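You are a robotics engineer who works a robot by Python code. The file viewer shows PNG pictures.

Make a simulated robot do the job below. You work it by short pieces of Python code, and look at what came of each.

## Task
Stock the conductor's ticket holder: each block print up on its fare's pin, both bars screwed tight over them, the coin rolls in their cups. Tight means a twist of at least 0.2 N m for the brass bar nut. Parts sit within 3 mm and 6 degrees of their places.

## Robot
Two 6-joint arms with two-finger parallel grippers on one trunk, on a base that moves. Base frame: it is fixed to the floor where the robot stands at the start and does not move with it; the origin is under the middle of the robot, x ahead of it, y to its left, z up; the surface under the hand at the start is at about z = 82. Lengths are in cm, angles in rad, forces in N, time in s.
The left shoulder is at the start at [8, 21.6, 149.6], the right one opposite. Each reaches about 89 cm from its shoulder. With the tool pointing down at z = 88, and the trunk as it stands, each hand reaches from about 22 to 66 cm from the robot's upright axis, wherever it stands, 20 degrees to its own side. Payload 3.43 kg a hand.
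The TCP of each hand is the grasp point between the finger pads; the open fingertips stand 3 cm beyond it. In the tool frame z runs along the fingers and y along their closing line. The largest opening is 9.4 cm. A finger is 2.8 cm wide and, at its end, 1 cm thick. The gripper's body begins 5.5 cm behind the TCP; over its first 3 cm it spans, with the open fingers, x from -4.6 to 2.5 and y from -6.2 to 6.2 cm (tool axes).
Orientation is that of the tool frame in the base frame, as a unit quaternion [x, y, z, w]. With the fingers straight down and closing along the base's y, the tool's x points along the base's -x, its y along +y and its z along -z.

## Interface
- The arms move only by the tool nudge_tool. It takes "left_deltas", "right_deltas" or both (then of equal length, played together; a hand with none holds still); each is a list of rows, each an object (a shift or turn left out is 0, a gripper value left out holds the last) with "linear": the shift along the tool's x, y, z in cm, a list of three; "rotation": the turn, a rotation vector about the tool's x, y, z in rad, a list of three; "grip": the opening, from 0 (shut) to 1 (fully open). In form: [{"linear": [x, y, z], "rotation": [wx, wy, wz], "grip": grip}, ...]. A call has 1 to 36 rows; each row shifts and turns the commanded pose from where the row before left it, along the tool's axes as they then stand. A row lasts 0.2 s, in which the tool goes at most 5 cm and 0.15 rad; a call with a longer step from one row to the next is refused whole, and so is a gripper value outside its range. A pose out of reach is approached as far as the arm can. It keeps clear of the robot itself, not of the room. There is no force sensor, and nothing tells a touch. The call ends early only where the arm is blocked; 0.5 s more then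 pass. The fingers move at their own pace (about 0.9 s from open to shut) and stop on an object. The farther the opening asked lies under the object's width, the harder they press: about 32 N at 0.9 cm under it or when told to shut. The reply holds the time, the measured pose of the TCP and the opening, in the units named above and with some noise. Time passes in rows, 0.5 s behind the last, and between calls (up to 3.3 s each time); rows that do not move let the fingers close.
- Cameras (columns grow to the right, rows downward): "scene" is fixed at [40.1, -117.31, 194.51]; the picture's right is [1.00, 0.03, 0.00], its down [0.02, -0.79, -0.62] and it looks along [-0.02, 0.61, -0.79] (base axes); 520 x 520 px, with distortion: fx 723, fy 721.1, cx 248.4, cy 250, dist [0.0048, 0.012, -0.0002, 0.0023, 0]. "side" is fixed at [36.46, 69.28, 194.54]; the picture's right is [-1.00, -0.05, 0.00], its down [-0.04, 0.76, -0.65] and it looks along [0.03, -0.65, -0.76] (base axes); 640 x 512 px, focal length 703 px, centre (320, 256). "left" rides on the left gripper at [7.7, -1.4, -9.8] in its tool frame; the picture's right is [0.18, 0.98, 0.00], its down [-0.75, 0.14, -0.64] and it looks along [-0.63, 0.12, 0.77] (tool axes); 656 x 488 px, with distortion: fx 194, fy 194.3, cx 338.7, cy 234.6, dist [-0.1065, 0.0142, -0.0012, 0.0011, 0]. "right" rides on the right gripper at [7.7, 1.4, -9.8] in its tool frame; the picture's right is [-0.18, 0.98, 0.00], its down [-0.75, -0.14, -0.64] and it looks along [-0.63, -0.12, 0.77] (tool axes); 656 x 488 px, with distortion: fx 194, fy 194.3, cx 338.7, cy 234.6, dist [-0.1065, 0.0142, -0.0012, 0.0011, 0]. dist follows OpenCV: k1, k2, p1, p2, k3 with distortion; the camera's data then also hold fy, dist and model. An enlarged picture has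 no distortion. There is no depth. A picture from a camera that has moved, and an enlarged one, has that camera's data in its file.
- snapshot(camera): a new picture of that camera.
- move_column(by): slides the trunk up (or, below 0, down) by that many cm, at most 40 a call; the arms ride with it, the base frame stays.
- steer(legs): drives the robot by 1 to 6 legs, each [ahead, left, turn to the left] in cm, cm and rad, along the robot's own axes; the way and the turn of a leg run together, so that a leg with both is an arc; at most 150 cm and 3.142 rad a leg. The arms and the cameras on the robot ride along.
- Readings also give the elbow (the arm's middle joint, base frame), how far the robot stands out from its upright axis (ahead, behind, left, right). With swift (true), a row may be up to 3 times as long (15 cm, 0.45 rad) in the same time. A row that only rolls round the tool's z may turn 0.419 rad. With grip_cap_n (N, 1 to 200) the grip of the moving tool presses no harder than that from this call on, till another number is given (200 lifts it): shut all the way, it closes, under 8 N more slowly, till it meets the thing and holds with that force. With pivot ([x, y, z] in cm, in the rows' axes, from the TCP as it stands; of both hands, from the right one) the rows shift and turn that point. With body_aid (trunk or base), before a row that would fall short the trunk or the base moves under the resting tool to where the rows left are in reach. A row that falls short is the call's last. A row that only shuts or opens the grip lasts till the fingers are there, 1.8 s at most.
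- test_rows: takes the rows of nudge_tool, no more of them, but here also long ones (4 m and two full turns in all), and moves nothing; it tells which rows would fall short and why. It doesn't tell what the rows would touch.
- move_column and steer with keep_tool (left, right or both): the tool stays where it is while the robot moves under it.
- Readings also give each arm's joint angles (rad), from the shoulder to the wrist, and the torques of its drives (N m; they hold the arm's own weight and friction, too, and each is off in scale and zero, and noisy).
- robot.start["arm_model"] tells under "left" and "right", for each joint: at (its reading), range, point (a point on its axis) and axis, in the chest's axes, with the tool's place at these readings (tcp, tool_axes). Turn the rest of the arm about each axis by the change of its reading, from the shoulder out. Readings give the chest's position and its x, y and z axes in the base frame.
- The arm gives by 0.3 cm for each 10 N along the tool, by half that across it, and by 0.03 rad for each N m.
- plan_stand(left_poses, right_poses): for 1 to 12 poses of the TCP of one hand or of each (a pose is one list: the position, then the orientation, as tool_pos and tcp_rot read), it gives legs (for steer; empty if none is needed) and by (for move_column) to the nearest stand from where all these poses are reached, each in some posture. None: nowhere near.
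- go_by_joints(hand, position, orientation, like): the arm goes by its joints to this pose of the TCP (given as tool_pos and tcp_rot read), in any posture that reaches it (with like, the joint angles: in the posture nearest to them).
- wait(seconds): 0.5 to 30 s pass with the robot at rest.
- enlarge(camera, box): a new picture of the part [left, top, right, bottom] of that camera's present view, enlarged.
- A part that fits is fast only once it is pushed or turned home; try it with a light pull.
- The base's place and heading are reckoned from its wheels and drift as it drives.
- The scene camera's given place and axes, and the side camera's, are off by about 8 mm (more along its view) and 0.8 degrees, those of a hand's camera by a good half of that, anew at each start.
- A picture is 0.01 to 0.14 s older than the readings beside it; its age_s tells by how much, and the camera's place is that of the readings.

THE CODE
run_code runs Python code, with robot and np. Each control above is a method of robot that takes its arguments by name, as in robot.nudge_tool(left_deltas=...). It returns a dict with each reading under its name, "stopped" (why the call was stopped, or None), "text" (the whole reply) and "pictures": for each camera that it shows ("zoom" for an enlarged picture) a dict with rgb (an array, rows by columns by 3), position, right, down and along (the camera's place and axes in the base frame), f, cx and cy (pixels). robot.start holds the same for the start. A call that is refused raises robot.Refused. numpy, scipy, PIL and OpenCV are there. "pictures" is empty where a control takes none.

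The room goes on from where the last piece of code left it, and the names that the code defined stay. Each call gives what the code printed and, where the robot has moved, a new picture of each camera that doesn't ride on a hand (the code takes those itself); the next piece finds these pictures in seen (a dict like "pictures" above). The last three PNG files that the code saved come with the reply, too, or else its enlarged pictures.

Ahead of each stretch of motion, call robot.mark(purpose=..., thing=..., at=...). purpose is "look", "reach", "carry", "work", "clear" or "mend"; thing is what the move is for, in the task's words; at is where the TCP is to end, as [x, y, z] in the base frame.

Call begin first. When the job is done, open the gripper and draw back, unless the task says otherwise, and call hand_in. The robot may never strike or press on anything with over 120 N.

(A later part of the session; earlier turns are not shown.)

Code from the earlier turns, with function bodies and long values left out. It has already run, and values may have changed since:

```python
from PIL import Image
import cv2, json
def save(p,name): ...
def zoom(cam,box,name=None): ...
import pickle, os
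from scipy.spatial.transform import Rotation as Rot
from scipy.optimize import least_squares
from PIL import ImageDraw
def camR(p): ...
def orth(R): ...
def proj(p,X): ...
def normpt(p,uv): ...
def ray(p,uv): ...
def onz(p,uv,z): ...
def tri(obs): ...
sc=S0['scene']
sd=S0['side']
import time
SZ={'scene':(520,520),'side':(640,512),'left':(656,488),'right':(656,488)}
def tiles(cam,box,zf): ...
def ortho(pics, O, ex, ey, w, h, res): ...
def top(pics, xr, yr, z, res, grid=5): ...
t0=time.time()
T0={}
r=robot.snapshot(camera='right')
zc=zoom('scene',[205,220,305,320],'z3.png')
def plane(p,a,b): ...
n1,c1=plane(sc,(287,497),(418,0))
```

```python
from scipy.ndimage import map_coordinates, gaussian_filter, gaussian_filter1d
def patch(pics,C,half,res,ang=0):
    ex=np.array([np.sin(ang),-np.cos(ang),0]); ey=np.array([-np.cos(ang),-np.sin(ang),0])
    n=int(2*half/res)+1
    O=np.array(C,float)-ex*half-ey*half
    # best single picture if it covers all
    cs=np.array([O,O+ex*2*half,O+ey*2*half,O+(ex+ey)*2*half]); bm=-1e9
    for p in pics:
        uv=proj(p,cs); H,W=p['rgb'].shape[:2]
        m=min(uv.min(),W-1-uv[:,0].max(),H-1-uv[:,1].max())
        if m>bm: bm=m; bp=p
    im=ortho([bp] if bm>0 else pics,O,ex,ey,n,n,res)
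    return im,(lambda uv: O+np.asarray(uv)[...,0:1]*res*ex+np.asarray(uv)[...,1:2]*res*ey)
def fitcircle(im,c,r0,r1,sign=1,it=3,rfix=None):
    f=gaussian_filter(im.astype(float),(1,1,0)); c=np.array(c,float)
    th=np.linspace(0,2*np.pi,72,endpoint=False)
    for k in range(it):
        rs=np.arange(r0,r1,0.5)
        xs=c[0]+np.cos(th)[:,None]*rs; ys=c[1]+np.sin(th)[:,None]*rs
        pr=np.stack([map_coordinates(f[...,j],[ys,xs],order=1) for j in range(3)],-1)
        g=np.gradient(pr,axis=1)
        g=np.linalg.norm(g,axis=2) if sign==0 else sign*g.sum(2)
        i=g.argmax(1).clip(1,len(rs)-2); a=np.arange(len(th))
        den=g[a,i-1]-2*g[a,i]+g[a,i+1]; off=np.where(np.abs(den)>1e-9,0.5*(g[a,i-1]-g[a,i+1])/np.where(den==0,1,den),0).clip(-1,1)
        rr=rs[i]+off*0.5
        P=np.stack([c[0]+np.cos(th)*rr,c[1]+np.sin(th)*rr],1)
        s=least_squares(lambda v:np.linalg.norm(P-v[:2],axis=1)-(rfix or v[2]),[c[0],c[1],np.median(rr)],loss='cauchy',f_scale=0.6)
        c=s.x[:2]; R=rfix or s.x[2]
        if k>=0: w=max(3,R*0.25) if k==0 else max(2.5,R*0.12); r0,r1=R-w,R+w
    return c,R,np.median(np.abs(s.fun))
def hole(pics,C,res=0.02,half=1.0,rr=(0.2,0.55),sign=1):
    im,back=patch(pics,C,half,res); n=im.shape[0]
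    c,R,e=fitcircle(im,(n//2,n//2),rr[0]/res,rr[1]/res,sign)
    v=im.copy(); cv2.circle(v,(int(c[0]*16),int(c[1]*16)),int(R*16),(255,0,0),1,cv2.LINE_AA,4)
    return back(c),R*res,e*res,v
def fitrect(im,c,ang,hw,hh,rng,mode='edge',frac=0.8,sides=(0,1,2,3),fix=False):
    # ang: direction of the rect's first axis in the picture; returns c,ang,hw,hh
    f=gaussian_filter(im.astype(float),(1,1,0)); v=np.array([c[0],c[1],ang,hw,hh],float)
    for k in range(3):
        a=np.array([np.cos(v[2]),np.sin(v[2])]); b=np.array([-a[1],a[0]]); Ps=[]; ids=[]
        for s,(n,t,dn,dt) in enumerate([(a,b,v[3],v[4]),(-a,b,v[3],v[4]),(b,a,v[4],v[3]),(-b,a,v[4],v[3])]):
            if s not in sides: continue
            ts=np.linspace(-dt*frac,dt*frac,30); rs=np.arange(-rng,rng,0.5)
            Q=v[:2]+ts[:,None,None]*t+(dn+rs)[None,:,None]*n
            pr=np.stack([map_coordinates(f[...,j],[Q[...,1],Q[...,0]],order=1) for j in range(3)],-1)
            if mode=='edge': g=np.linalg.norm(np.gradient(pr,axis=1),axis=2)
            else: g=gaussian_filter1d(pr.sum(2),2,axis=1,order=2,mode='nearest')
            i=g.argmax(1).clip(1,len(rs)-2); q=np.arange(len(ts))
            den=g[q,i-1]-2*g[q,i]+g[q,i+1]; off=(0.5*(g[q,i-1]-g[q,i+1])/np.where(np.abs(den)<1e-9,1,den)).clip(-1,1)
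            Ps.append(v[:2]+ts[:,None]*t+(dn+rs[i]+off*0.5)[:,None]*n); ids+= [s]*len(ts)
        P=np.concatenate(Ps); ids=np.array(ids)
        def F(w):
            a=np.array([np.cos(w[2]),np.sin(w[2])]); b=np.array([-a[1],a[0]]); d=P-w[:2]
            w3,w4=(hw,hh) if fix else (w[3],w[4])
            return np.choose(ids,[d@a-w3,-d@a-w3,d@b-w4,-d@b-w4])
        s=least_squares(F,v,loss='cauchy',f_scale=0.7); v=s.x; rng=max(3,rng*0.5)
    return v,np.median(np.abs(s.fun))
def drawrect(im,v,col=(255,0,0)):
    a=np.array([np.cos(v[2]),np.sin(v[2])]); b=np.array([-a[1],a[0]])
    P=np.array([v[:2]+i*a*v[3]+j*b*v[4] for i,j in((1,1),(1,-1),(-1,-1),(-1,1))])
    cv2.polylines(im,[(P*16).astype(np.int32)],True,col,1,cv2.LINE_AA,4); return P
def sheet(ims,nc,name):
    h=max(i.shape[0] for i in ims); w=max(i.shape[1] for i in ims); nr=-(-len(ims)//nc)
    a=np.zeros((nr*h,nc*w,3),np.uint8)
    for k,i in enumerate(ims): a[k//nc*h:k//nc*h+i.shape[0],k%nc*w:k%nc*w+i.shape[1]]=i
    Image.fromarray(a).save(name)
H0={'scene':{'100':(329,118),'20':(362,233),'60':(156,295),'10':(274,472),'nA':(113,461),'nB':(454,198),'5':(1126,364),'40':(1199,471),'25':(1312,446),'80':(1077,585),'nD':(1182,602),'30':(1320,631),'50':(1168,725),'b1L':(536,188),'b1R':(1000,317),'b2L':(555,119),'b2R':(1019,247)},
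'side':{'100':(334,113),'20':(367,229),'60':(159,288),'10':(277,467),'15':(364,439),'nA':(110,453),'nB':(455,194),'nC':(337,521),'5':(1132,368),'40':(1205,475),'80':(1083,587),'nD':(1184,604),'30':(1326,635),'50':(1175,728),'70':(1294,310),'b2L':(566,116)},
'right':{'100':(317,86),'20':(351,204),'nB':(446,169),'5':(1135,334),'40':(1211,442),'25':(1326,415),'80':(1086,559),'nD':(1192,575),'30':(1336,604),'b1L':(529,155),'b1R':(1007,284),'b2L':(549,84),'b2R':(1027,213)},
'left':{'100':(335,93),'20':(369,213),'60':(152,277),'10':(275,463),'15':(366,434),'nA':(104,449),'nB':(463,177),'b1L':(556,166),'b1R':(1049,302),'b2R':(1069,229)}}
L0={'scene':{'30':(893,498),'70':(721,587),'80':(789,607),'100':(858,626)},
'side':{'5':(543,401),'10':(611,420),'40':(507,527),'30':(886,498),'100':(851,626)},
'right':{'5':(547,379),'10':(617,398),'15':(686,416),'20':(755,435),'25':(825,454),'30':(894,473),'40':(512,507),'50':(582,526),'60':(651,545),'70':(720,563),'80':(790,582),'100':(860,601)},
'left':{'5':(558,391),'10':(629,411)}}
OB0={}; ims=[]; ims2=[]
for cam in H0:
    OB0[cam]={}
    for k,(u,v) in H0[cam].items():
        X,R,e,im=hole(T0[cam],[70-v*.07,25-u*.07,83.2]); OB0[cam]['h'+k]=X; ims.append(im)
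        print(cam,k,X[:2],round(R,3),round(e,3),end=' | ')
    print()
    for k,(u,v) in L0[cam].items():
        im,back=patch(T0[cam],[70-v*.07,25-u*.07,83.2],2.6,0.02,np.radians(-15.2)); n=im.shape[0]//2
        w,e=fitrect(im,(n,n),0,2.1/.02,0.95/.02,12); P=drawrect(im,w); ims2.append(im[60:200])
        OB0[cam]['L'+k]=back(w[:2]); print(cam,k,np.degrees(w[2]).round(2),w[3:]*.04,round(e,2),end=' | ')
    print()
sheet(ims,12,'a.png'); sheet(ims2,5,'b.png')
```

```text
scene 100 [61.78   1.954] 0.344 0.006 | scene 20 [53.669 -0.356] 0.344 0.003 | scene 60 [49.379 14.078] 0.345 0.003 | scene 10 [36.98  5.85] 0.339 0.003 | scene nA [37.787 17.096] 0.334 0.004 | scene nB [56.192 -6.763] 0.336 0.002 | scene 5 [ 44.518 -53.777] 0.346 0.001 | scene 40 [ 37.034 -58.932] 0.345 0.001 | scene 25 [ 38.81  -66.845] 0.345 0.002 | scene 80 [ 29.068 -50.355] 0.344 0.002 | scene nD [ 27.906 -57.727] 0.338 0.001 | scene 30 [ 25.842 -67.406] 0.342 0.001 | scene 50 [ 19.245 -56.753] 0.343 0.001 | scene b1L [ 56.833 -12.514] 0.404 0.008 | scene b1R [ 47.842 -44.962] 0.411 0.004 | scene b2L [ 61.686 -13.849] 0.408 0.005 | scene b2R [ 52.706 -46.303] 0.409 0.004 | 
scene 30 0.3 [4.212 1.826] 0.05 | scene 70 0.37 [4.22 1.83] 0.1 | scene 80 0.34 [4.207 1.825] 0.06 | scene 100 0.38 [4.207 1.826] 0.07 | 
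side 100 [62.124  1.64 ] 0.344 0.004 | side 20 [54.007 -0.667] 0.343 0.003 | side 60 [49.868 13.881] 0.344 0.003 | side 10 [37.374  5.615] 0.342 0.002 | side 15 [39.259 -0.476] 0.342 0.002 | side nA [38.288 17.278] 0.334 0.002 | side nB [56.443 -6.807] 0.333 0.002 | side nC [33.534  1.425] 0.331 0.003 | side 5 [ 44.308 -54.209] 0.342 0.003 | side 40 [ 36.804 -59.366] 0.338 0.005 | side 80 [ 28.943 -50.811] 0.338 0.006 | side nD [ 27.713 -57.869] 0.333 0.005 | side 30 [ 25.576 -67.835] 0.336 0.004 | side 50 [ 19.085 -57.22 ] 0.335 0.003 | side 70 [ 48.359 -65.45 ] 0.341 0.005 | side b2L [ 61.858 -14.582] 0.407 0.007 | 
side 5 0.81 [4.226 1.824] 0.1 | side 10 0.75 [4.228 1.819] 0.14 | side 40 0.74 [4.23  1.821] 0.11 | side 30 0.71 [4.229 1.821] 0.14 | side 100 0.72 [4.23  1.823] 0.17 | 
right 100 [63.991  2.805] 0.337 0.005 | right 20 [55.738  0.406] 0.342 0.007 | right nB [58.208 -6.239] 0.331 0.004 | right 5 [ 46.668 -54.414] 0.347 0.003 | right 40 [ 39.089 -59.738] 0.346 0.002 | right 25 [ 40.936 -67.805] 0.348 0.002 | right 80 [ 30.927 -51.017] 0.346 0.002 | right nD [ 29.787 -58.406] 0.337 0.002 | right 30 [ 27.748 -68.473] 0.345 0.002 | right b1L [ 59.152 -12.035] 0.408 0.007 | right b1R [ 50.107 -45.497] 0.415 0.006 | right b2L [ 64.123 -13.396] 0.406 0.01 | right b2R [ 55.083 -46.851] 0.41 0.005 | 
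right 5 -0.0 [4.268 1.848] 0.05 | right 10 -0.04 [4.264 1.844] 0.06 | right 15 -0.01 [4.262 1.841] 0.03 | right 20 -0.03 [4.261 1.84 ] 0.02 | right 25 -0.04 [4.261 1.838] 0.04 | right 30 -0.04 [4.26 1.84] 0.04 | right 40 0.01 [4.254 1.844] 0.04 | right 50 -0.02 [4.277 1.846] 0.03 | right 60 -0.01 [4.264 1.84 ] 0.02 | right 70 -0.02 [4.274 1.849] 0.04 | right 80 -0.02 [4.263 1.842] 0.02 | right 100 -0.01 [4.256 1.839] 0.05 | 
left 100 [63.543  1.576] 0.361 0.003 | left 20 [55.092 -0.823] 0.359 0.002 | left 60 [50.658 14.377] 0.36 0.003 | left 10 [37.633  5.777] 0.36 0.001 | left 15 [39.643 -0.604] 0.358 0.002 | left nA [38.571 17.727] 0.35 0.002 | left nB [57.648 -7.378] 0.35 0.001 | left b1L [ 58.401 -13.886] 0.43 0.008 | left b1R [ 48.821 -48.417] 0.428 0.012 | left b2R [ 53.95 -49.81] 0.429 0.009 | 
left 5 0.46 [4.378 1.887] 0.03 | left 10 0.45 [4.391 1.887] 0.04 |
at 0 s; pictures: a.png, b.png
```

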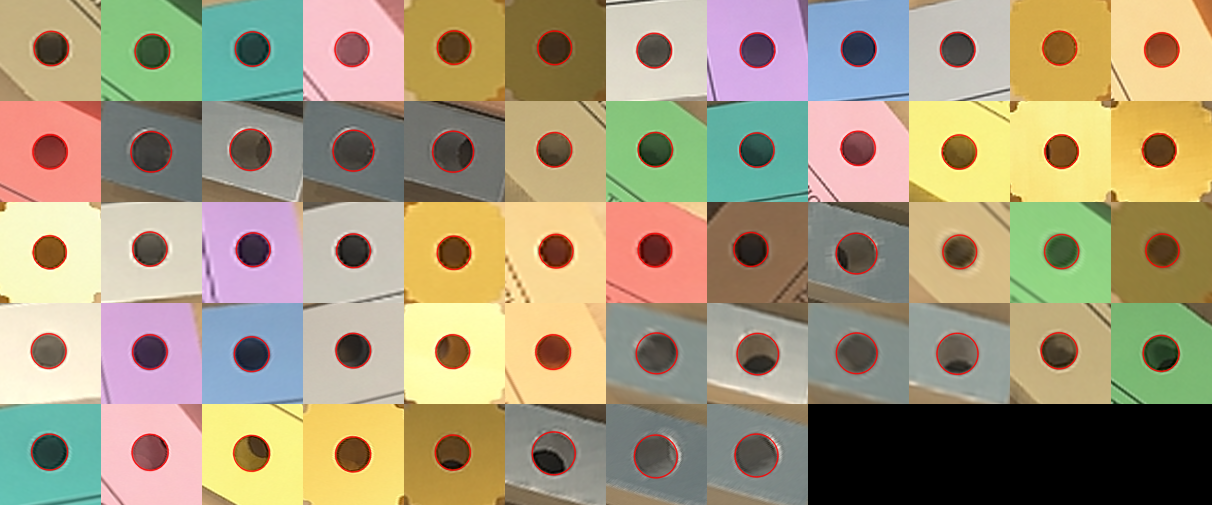

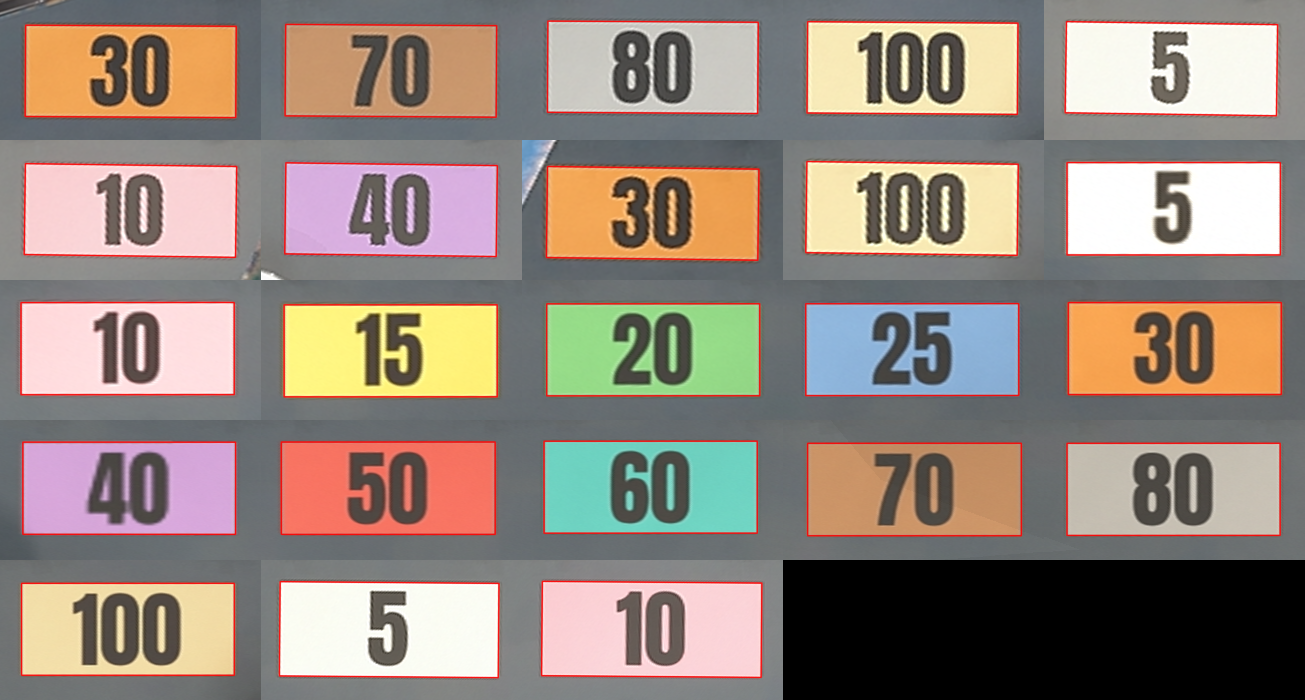

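```python
CORR={k:np.zeros(6) for k in SZ}
def corr(p,c):
    q=dict(p); R=orth(camR(p)); q['position']=p['position']+R@c[:3]; R2=R@Rot.from_rotvec(c[3:]).as_matrix()
    q['right'],q['down'],q['along']=R2.T; return q
def camdir(p,X):
    d=(np.asarray(X)-p['position'])@orth(camR(p)); return d/np.linalg.norm(d)
cams=['scene','side','left','right']
P0={c:T0[c][0] for c in cams}
D0={c:{k:camdir(P0[c],X) for k,X in OB0[c].items()} for c in cams}
keys=sorted({k for c in cams for k in OB0[c]})
Xi={k:np.mean([OB0[c][k] for c in cams if k in OB0[c]],0) for k in keys}
FARES=['5','10','15','20','25','30','40','50','60','70','80','100']
def grp(k): return 0 if k[0]=='L' else (1 if k[1]=='n' else (2 if k[1]=='b' else 3))
def ba0(v,ret=False):
    cs={c:v[6*i:6*i+6] for i,c in enumerate(cams)}; zs=v[24:28]; X={k:v[28+3*i:31+3*i] for i,k in enumerate(keys)}
    r=[]
    for c in cams:
        q=corr(P0[c],cs[c]); s=(0.8,0.014) if c in('scene','side') else (0.45,0.008)
        r+=list(cs[c][:3]/s[0])+list(cs[c][3:]/s[1])
        for k,d in D0[c].items():
            dist=np.linalg.norm(X[k]-q['position'])
            r+=list((camdir(q,X[k])-d)*dist/0.01)
    for k in keys: r.append((X[k][2]-zs[grp(k)])/0.02)
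    if ret: return cs,zs,X
    return np.array(r)
v0=np.concatenate([np.zeros(24),[83]*4]+[Xi[k] for k in keys])
s=least_squares(ba0,v0,loss='soft_l1'); cs,zs,X0=ba0(s.x,True)
print(np.sqrt(np.mean(s.fun**2)),np.abs(s.fun).max(),zs)
for c in cams: print(c,cs[c][:3],np.degrees(cs[c][3:]))
for k in keys: print(k,X0[k])
CORR.update(cs)
```

```text
0.1966982107616733 1.5743418734185624 [84.011 84.388 84.769 84.571]
scene [ 0.903  0.558 -0.085] [0.416 0.209 0.046]
side [ 0.321 -0.584  0.152] [ 0.154 -0.646  0.037]
left [0.068 0.03  0.405] [-0.444  0.144  0.054]
right [ 0.112 -0.119 -0.708] [-0.151 -0.267  0.368]
L10 [ 41.899 -18.307  84.01 ]
L100 [ 27.689 -35.053  84.012]
L15 [ 40.559 -23.108  84.011]
L20 [ 39.215 -27.917  84.011]
L25 [ 37.874 -32.72   84.011]
L30 [ 36.53  -37.523  84.011]
L40 [ 34.399 -11.031  84.012]
L5 [ 43.242 -13.501  84.01 ]
L50 [ 33.058 -15.831  84.011]
L60 [ 31.717 -20.634  84.011]
L70 [ 30.372 -25.445  84.011]
L80 [ 29.032 -30.247  84.01 ]
h10 [38.508  5.362 84.57 ]
h100 [63.133  1.448 84.57 ]
h15 [40.42  -0.681 84.574]
h20 [55.068 -0.856 84.569]
h25 [ 40.124 -67.088  84.572]
h30 [ 27.308 -67.617  84.569]
h40 [ 38.39  -59.233  84.572]
h5 [ 45.807 -54.124  84.571]
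h50 [ 20.807 -57.037  84.57 ]
h60 [50.853 13.596 84.572]
h70 [ 49.916 -65.337  84.571]
h80 [ 30.531 -50.697  84.57 ]
hb1L [ 58.13  -13.205  84.766]
hb1R [ 49.11  -45.496  84.77 ]
hb2L [ 62.935 -14.547  84.77 ]
hb2R [ 53.917 -46.838  84.771]
hnA [39.339 16.854 84.388]
hnB [57.574 -7.086 84.386]
hnC [34.728  1.085 84.388]
hnD [ 29.347 -57.921  84.389]
at 0 s; pictures: none, as the robot has not moved
```

```python
ST=dict(robot.start)
def tool(hand,st=None):
    st=st or ST
    return np.array(st[hand+'_tool_pos'],float),Rot.from_quat(st[hand+'_tcp_rot']).as_matrix()
for h in ['left','right']:
    p,R=tool(h); print(h,(P0[h]['position']-p)@R, (R.T@orth(camR(P0[h]))).T)
FT={}
FT['left']=[zoom('left',[190,160,300,270]),zoom('left',[380,180,490,290])]
FT['right']=[zoom('right',[205,190,315,300]),zoom('right',[380,165,490,275])]
ims=[]
for h in ['left','right']:
    for z in FT[h]:
        im=z['rgb'].copy(); q=corr(z,CORR[h]); p,R=tool(h)
        for sy in(-1,1):
            P=np.array([[1.4,4.7*sy,-3],[1.4,4.7*sy,3],[-1.4,4.7*sy,3],[-1.4,4.7*sy,-3]])@R.T+p
            cv2.polylines(im,[(proj(q,P)*16).astype(np.int32)],False,(255,0,0),1,cv2.LINE_AA,4)
            P=np.array([[1.4,4.7*sy,3],[1.4,5.7*sy,3],[1.4,5.7*sy,1]])@R.T+p
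            cv2.polylines(im,[(proj(q,P)*16).astype(np.int32)],False,(255,255,0),1,cv2.LINE_AA,4)
        ims.append((255*(im/255.)**0.6).astype(np.uint8))
sheet(ims,2,'a.png')
ims=[]
for z,c,h in[(zs_:=zoom('side',[195,225,302,325]),'side','left'),(zc,'scene','right'),(zoom('side',[290,70,397,160]),'side','right'),(zoom('scene',[280,35,370,125]),'scene','left')]:
    im=z['rgb'].copy(); q=corr(z,CORR[c]); p,R=tool(h); FT[c+h]=z
    sy=1 if c=='side' else -1
    P=np.array([[1.4,5.7*sy,0],[1.4,5.7*sy,3],[-1.4,5.7*sy,3],[-1.4,5.7*sy,0]])@R.T+p
    cv2.polylines(im,[(proj(q,P)*16).astype(np.int32)],False,(255,0,0),1,cv2.LINE_AA,4); ims.append(im)
sheet(ims,2,'b.png')
```

```text
left [ 7.7   -1.56  -9.895] [[ 0.185  0.983  0.001]
 [-0.755  0.143 -0.641]
 [-0.63   0.118  0.768]]
right [ 7.631  1.41  -9.725] [[-0.185  0.983  0.001]
 [-0.756 -0.141 -0.639]
 [-0.628 -0.119  0.769]]
at 0 s; pictures: a.png, b.png
```

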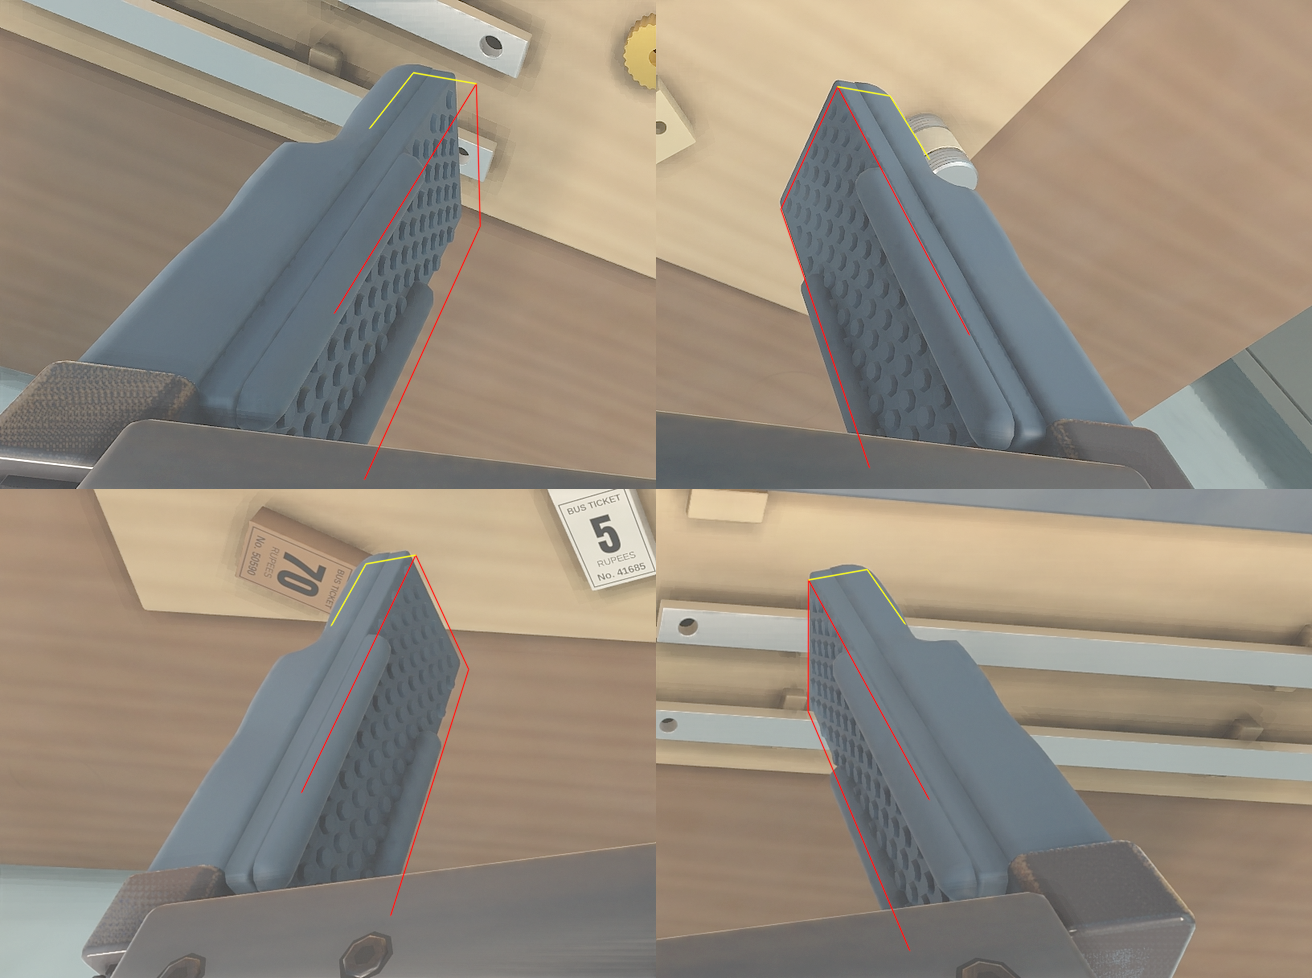

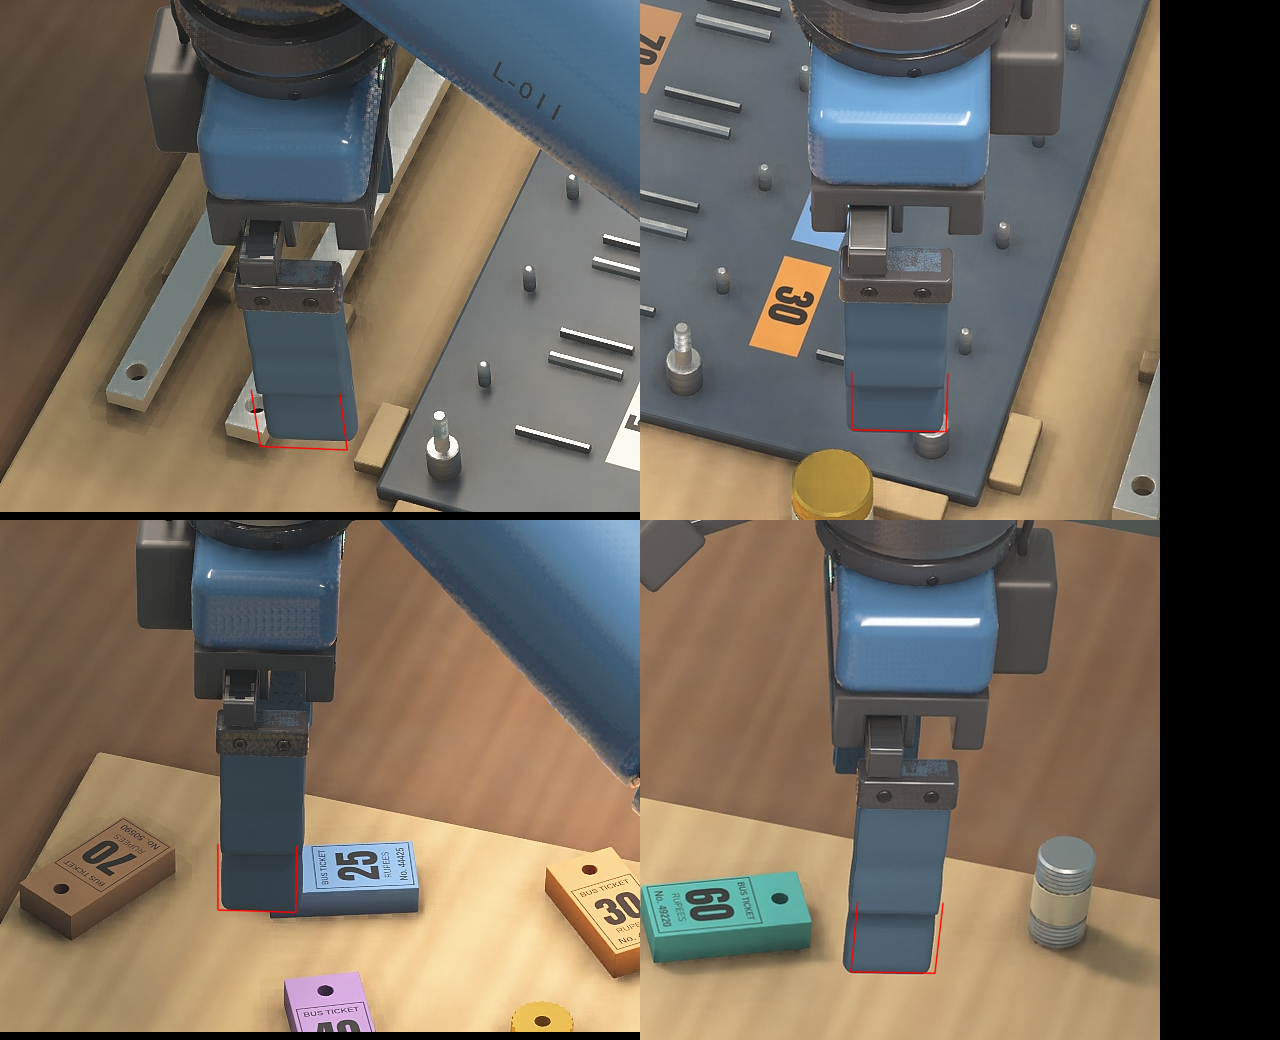

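```python
Rdown=np.diag([-1.,1,-1])
MNT={}
for h,sy in(('left',-1),('right',1)):
    MNT[h]=(np.array([7.7,1.45*sy,-9.8]),Rdown.T@orth(camR(P0[h])))
def toolfromcam(h,p):
    m,Rm=MNT[h]; R=orth(camR(p))@Rm.T; return p['position']-R@m,R
for h in MNT: print(toolfromcam(h,P0[h]))
FOB=[] # (camera, nominal picture, direction, hand, tool point, sigma, tool pose)
def addF(c,z,uv,h,P,s):
    d=normpt(z,uv)[0]; FOB.append((c,z,d/np.linalg.norm(d),h,np.array(P,float),s,toolfromcam(h,P0[h])))
g=4.705
for c,i,sy,a,b in[('left',0,-1,(456,71),(461,214)),('left',1,1,(180,80),(123,205)),('right',0,-1,(414,61),(462,173)),('right',1,1,(154,82),(152,224))]:
    addF(c,FT[c][i],a,c,[1.4,g*sy,3],0.04); addF(c,FT[c][i],b,c,[-1.4,g*sy,3],0.04)
addF('side',FT['sideleft'],(311,439),'left',[0,5.65,2.95],0.08)
addF('scene',FT['sceneright'],(256,432),'right',[0,-5.65,2.95],0.08)
addF('side',FT['sideright'],(259,391),'right',[0,5.65,2.95],0.1)
addF('scene',FT['sceneleft'],(247,453),'left',[0,-5.65,2.95],0.1)
def fres(cs):
    r=[]
    for c,z,d,h,P,sg,(p,R) in FOB:
        q=corr(z,cs[c]); X=p+R@P; r+=list((camdir(q,X)-d)*np.linalg.norm(X-q['position'])/sg)
    return np.array(r)
def ba1(v):
    cs,zs,X=ba0(v,True); return np.concatenate([ba0(v),fres(cs)])
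s=least_squares(ba1,s.x,loss='soft_l1'); cs,zs,X0=ba0(s.x,True)
print(np.sqrt(np.mean(s.fun**2)),zs); print(fres(cs).reshape(-1,3))
for c in cams: print(c,cs[c][:3],np.degrees(cs[c][3:]))
CORR.update(cs)
print(np.linalg.norm(X0['L5']-X0['L30'])/5,np.linalg.norm(X0['L5']-X0['L40']),np.linalg.norm(X0['hb1L']-X0['hb1R']))
C0={c:[corr(p,CORR[c]) for p in T0[c]] for c in cams}
# holder frame: origin at the middle of the labels; a along the rows (5 -> 30), b from label to pin
Ls=np.array([X0['L'+k] for k in FARES]); HO=Ls.mean(0); ea=(Ls[5]-Ls[0]+Ls[11]-Ls[6]); ea[2]=0; ea/=np.linalg.norm(ea); eb=np.cross([0,0,1],ea)
HR=np.array([ea,eb,[0,0,1]]).T; print(HO,ea,eb,np.degrees(np.arctan2(eb[1],eb[0])))
print((Ls-HO)@HR)
def htop(pics,ar,br,z,res):
    w=int((ar[1]-ar[0])/res); h=int((br[1]-br[0])/res)
    return ortho(pics,HO+HR@[ar[0],br[1],z],ea,-eb,w,h,res)
for n,c in zip('abc',['right','side','scene']): Image.fromarray(htop(C0[c],(-20,20),(-12,14),0,0.025)).save(n+'.png')
```

```text
(array([ 52.99,  -4.84, 104.65]), array([[-1.,  0., -0.],
       [-0.,  1., -0.],
       [-0.,  0., -1.]]))
(array([ 40.69, -49.27, 104.64]), array([[-1.,  0.,  0.],
       [-0.,  1., -0.],
       [ 0.,  0., -1.]]))
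0.4019970603083141 [83.825 84.203 84.586 84.387]
[[ 1.141  0.223  0.479]
 [ 1.639  2.016  0.865]
 [-0.589 -0.766  0.046]
 [-0.914 -0.615  0.219]
 [-0.956 -0.324 -0.367]
 [ 1.589  1.275  0.453]
 [-0.744  0.754  0.445]
 [-0.316 -3.561 -0.299]
 [ 0.035 -1.05   0.085]
 [-0.901 -1.951  0.149]
 [ 0.559 -1.235 -0.217]
 [-0.369 -1.437 -0.235]]
scene [ 1.101  0.658 -0.328] [0.413 0.203 0.032]
side [ 0.159 -0.443 -0.133] [ 0.156 -0.658  0.028]
left [0.121 0.137 0.627] [-0.419  0.15   0.04 ]
right [ 0.111 -0.047 -0.52 ] [-0.148 -0.256  0.357]
5.002621590430626 9.207201424291105 33.62390936209593
[ 35.639 -24.242  83.825] [-0.269 -0.963  0.   ] [ 0.963 -0.269  0.   ] -15.593837865515443
[[-12.506   4.604  -0.001]
 [ -7.501   4.603  -0.001]
 [ -2.503   4.604  -0.   ]
 [  2.505   4.604  -0.   ]
 [  7.506   4.604  -0.   ]
 [ 12.507   4.603   0.   ]
 [-12.506  -4.604   0.001]
 [ -7.508  -4.604  -0.   ]
 [ -2.507  -4.603  -0.   ]
 [  2.503  -4.604  -0.   ]
 [  7.503  -4.603  -0.001]
 [ 12.507  -4.603   0.001]]
at 0 s; pictures: a.png, b.png, c.png
```

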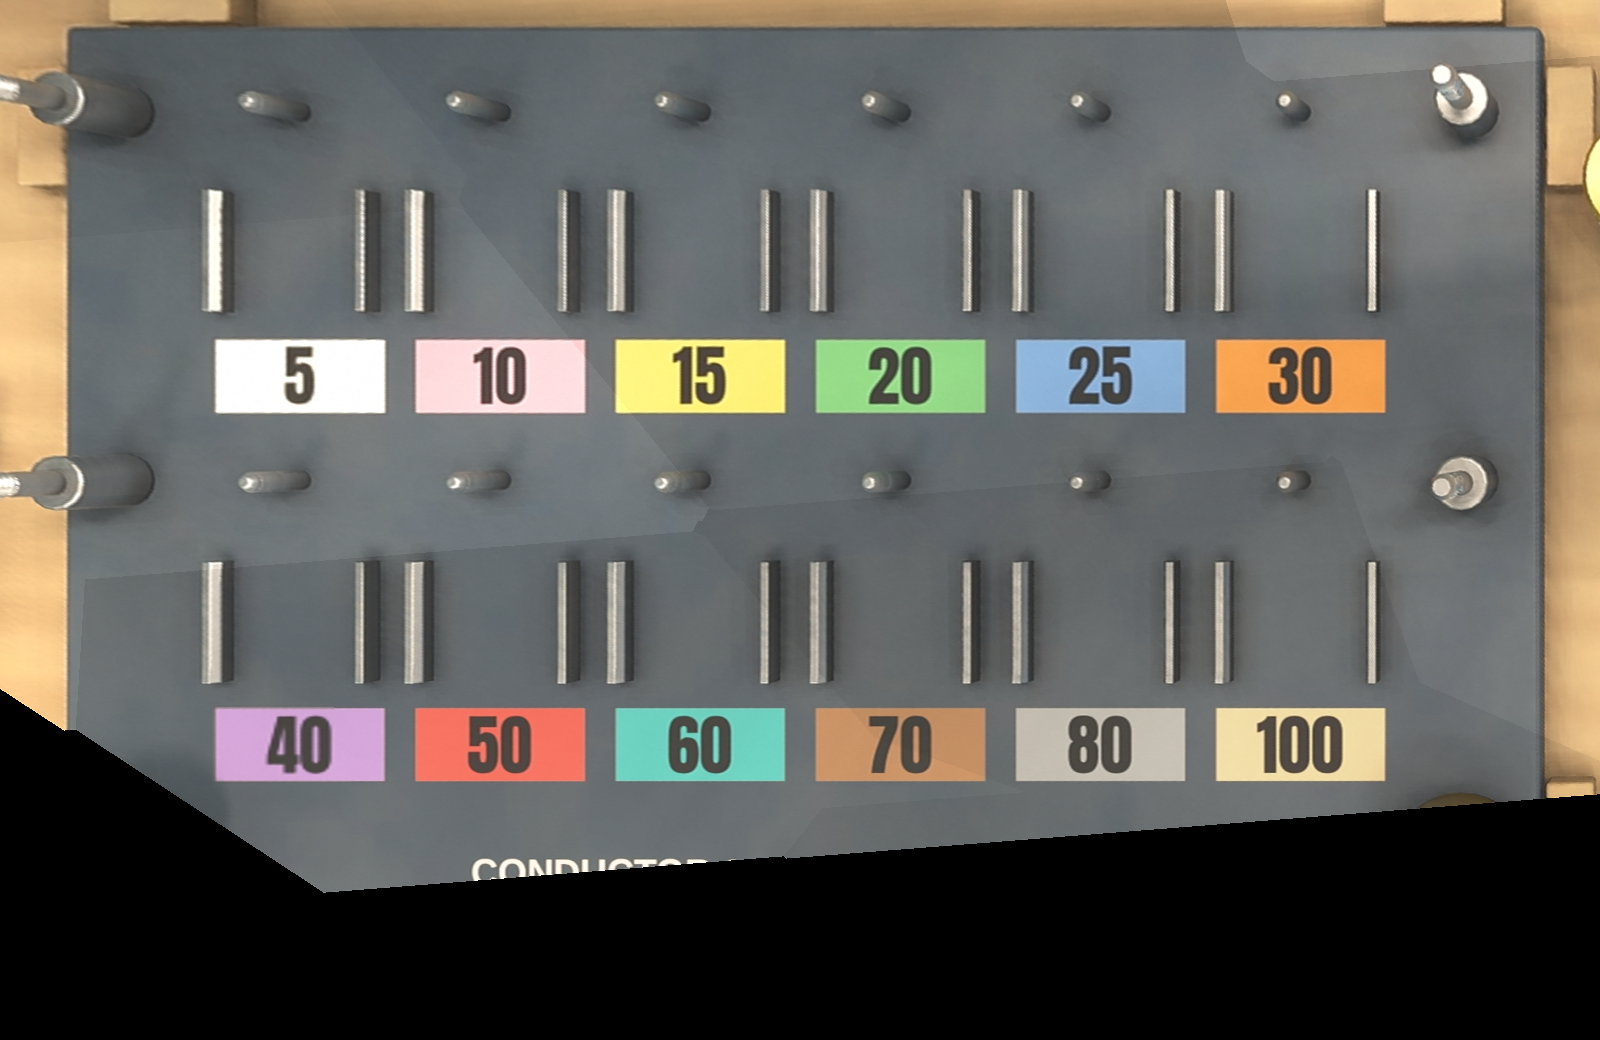

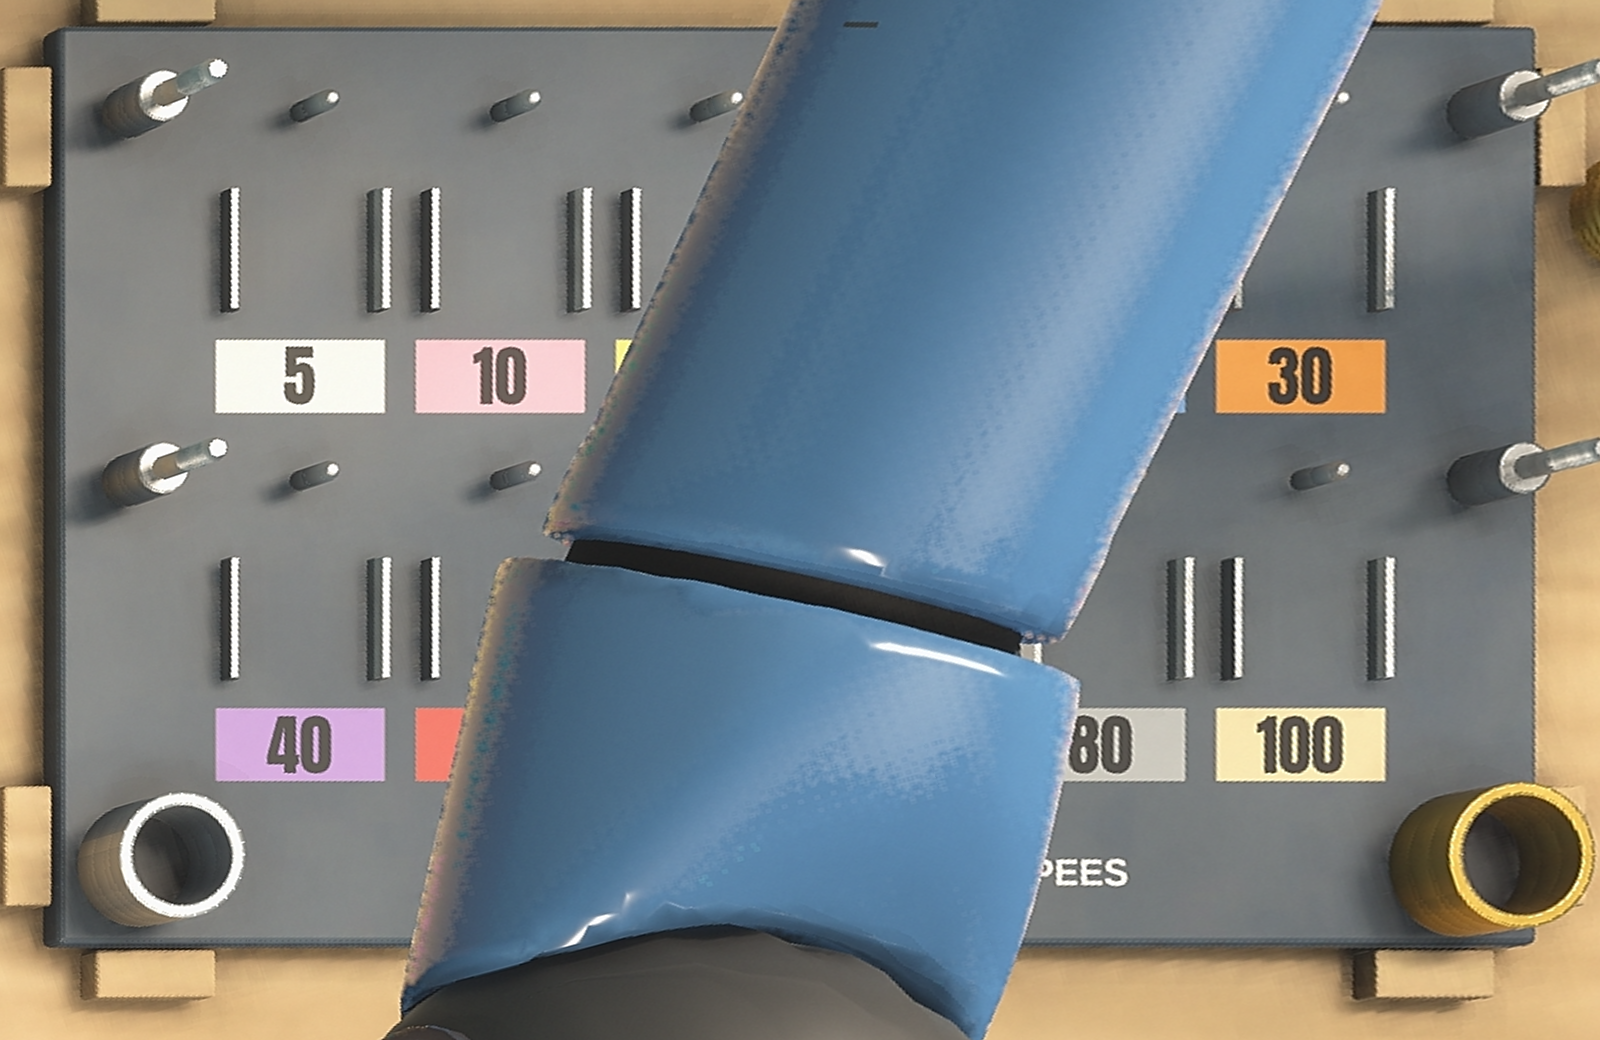

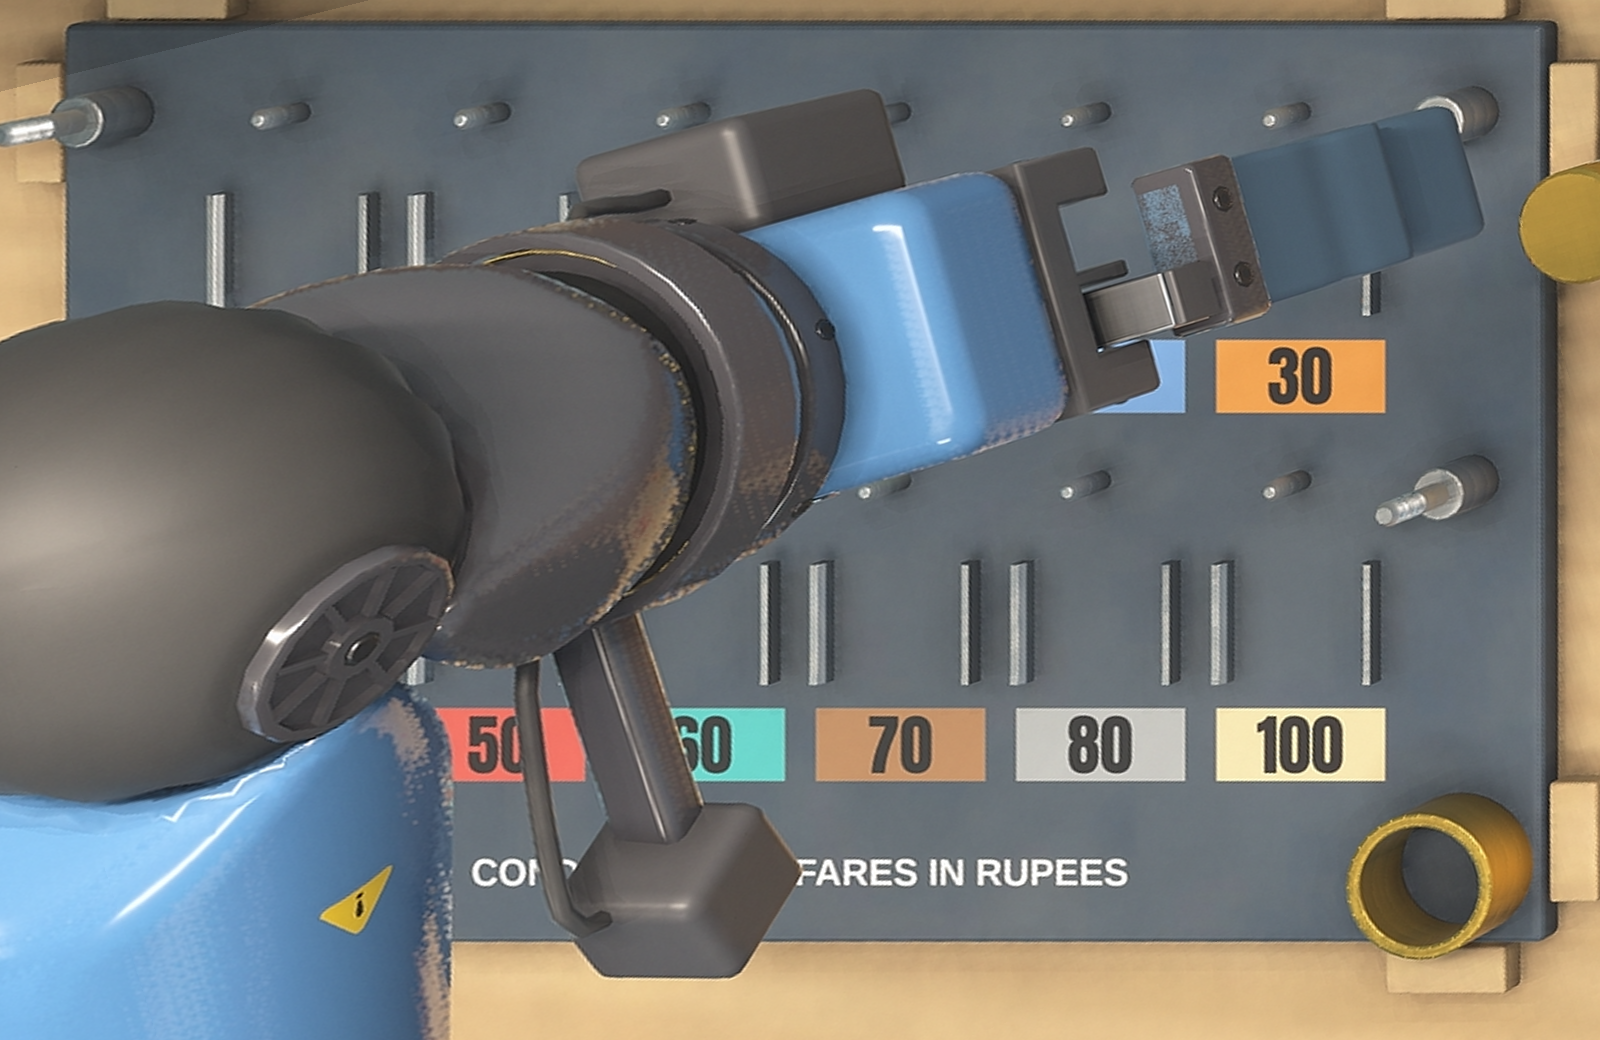

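```python
def hp(u,v): return HO+HR@[-20+u*.025,14-v*.025,0]
def trih(**o):
    A=np.zeros((3,3)); b=np.zeros(3)
    for c,uv in o.items():
        p=C0[c][0]['position']; d=hp(*uv)-p; d/=np.linalg.norm(d); M=np.eye(3)-np.outer(d,d); A+=M; b+=M@p
    return (np.linalg.solve(A,b)-HO)@HR
print('pin5',trih(right=(245,100),side=(333,97),scene=(257,121)))
print('pin10',trih(right=(453,100),side=(535,97),scene=(460,121)))
print('pin100',trih(right=(1285,482),side=(1343,469),scene=(1270,492)))
print('pin30',trih(right=(1285,100),side=(1343,97),scene=(1270,121)))
print('stud1L top',trih(side=(218,68),scene=(3,133)))
print('stud1L collar',trih(side=(163,95),scene=(77,119),right=(58,99)))
print('stud2R top',trih(right=(1442,486),scene=(1385,516)))
print('stud2R collar',trih(side=(1525,468),scene=(1440,494),right=(1460,484)))
print('cupR',trih(side=(1521,856),scene=(1420,886)))
print('rail',trih(side=(1389,557),scene=(1366,564),right=(1372,562)),trih(side=(1389,677),scene=(1366,684),right=(1372,682)))
print('rail',trih(side=(234,557),right=(210,562)))
# blocks
BA={}
ang0={'100':(380,70),'20':(340,265),'60':(166,330),'10':(245,495),'15':(380,403),'5':(1127,325),'40':(1165,483),'80':(1094,628),'30':(1293,654),'50':(1158,766),'70':(1325,337)}
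ang0['100']=(364,82)
for k,(u,v) in ang0.items():
    hu,hv=H0['side'][k]; BA[k]=np.arctan2(-(hu-u),-(hv-v))
BA['25']=np.arctan2(-(1312-1317),-(446-487))
ims=[]
for k,cs_ in[('20',['left','side','scene']),('80',['right','side','scene'])]:
    for c in cs_:
        a=BA[k]; Cc=X0['h'+k]-2.3*np.array([np.cos(a),np.sin(a),0])
        ims.append(patch(C0[c],Cc,4.5,0.02,a)[0])
sheet(ims,3,'a.png')
ims=[]
for k,cs_ in[('nB',['left','side','scene']),('nD',['right','side','scene'])]:
    for c in cs_: ims.append(patch(C0[c],X0['h'+k],3,0.02,0)[0])
sheet(ims,3,'b.png')
```

```text
pin5 [-12.492  11.193   1.161]
pin10 [-7.486 11.193  1.153]
pin100 [12.531  2.001  1.122]
pin30 [12.532 11.197  1.128]
stud1L top [-16.745  11.245   3.228]
stud1L collar [-16.805  11.215   1.298]
stud2R top [16.838  2.     3.312]
stud2R collar [16.827  1.978  1.313]
cupR [16.523 -7.624  1.539]
rail [14.395 -0.005  0.353] [14.396 -2.987  0.351]
rail [-14.365  -0.005   0.316]
at 0 s; pictures: a.png, b.png
```

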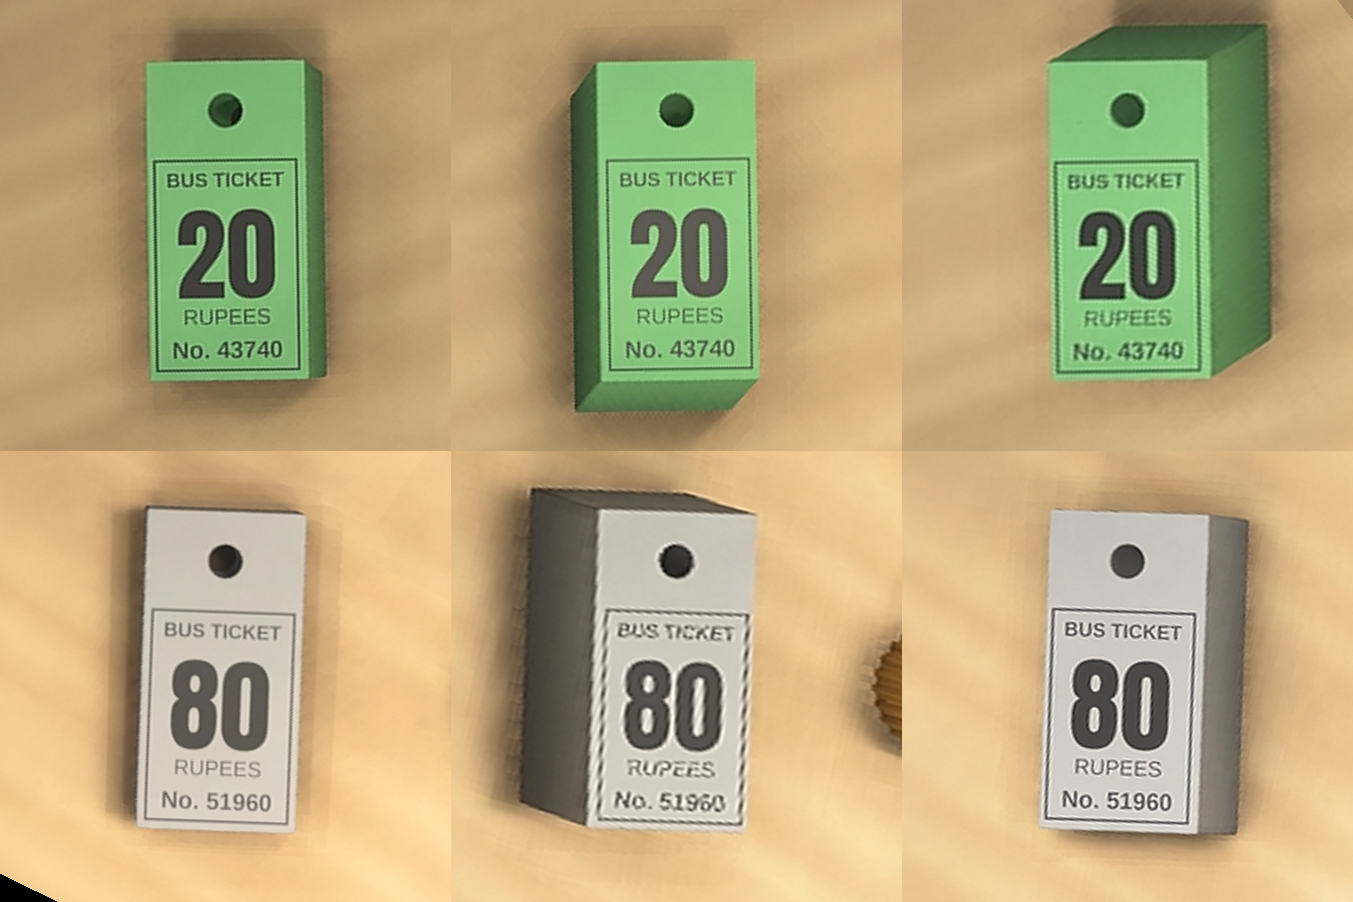

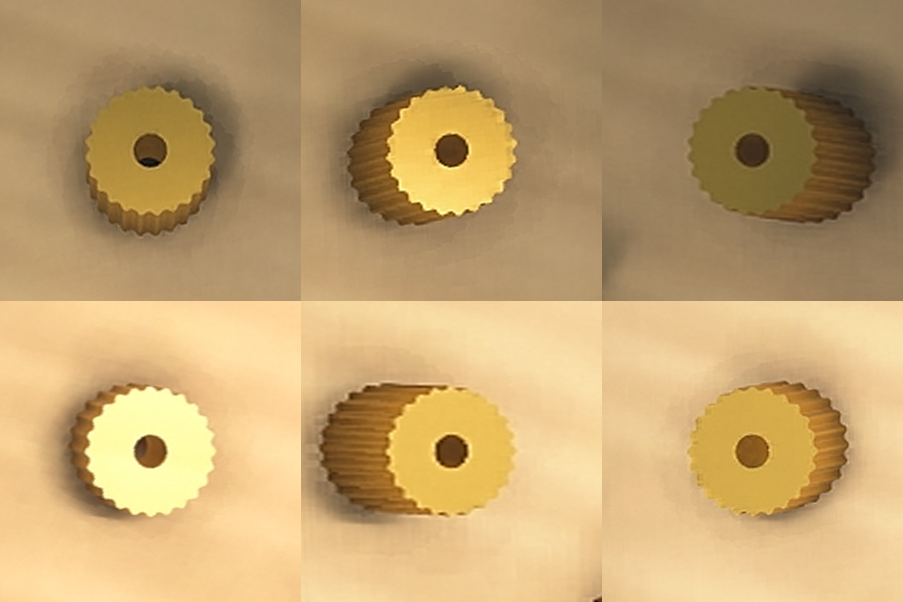

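```python
zoom('side',[340,130,640,512],'a.png'); zoom('scene',[0,130,260,420],'b.png')
def H2W(a,b,z=0): return HO+HR@[a,b,z]
SLOT={k:(-12.5+5*(i%6),11.2 if i<6 else 2.0) for i,k in enumerate(FARES)}
BC={k:X0['h'+k]-2.2*np.array([np.cos(BA[k]),np.sin(BA[k]),0]) for k in FARES}
LB=['100','20','60','10','15']; RB=[k for k in FARES if k not in LB]
Lp=[BC[k] for k in LB]+[H2W(SLOT[k][0],SLOT[k][1]-2.2) for k in LB]+[X0['hnA'],X0['hnB'],X0['hnC'],np.array([62.5,13,0]),H2W(16.8,2),H2W(-16.8,2),H2W(-16.8,11.2),H2W(-16.5,-7.6)]
Rp=[BC[k] for k in RB]+[H2W(SLOT[k][0],SLOT[k][1]-2.2) for k in RB]+[X0['hnD'],(X0['hb2L']+X0['hb2R'])/2,H2W(16.8,11.2),H2W(16.5,-7.6)]
Lp=np.array(Lp)[:,:2]; Rp=np.array(Rp)[:,:2]
for th in (0,-5,-10,-15.6):
  for da in (6,9,12,15):
    c,s_=np.cos(np.radians(th)),np.sin(np.radians(th)); o=ea[:2]*da+[0.09,0.07]
    L=o+[c*7.97-s_*21.56,s_*7.97+c*21.56]; R_=o+[c*7.97+s_*21.56,s_*7.97-c*21.56]
    dl=np.linalg.norm(Lp-L,axis=1); dr=np.linalg.norm(Rp-R_,axis=1)
    print(th,da,'L',dl.min().round(1),dl.max().round(1),'R',dr.min().round(1),dr.max().round(1))
```

```text
0 6 L 32.0 62.7 R 20.5 58.0
0 9 L 31.5 60.7 R 19.9 56.7
0 12 L 31.3 61.0 R 19.7 55.5
0 15 L 31.4 61.3 R 20.0 54.9
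-5 6 L 30.0 61.3 R 21.9 59.0
-5 9 L 29.5 59.0 R 21.4 57.8
-5 12 L 29.4 59.0 R 21.4 56.7
-5 15 L 29.5 59.4 R 21.8 56.9
-10 6 L 28.0 59.7 R 23.4 60.2
-10 9 L 27.5 57.4 R 23.2 59.1
-10 12 L 27.4 57.1 R 23.3 58.0
-10 15 L 27.6 57.6 R 23.7 58.8
-15.6 6 L 25.8 57.9 R 25.4 61.8
-15.6 9 L 25.3 55.5 R 25.2 60.7
-15.6 12 L 25.3 55.1 R 25.4 60.0
-15.6 15 L 25.5 55.6 R 26.0 61.1
at 0 s; pictures: a.png, b.png
```

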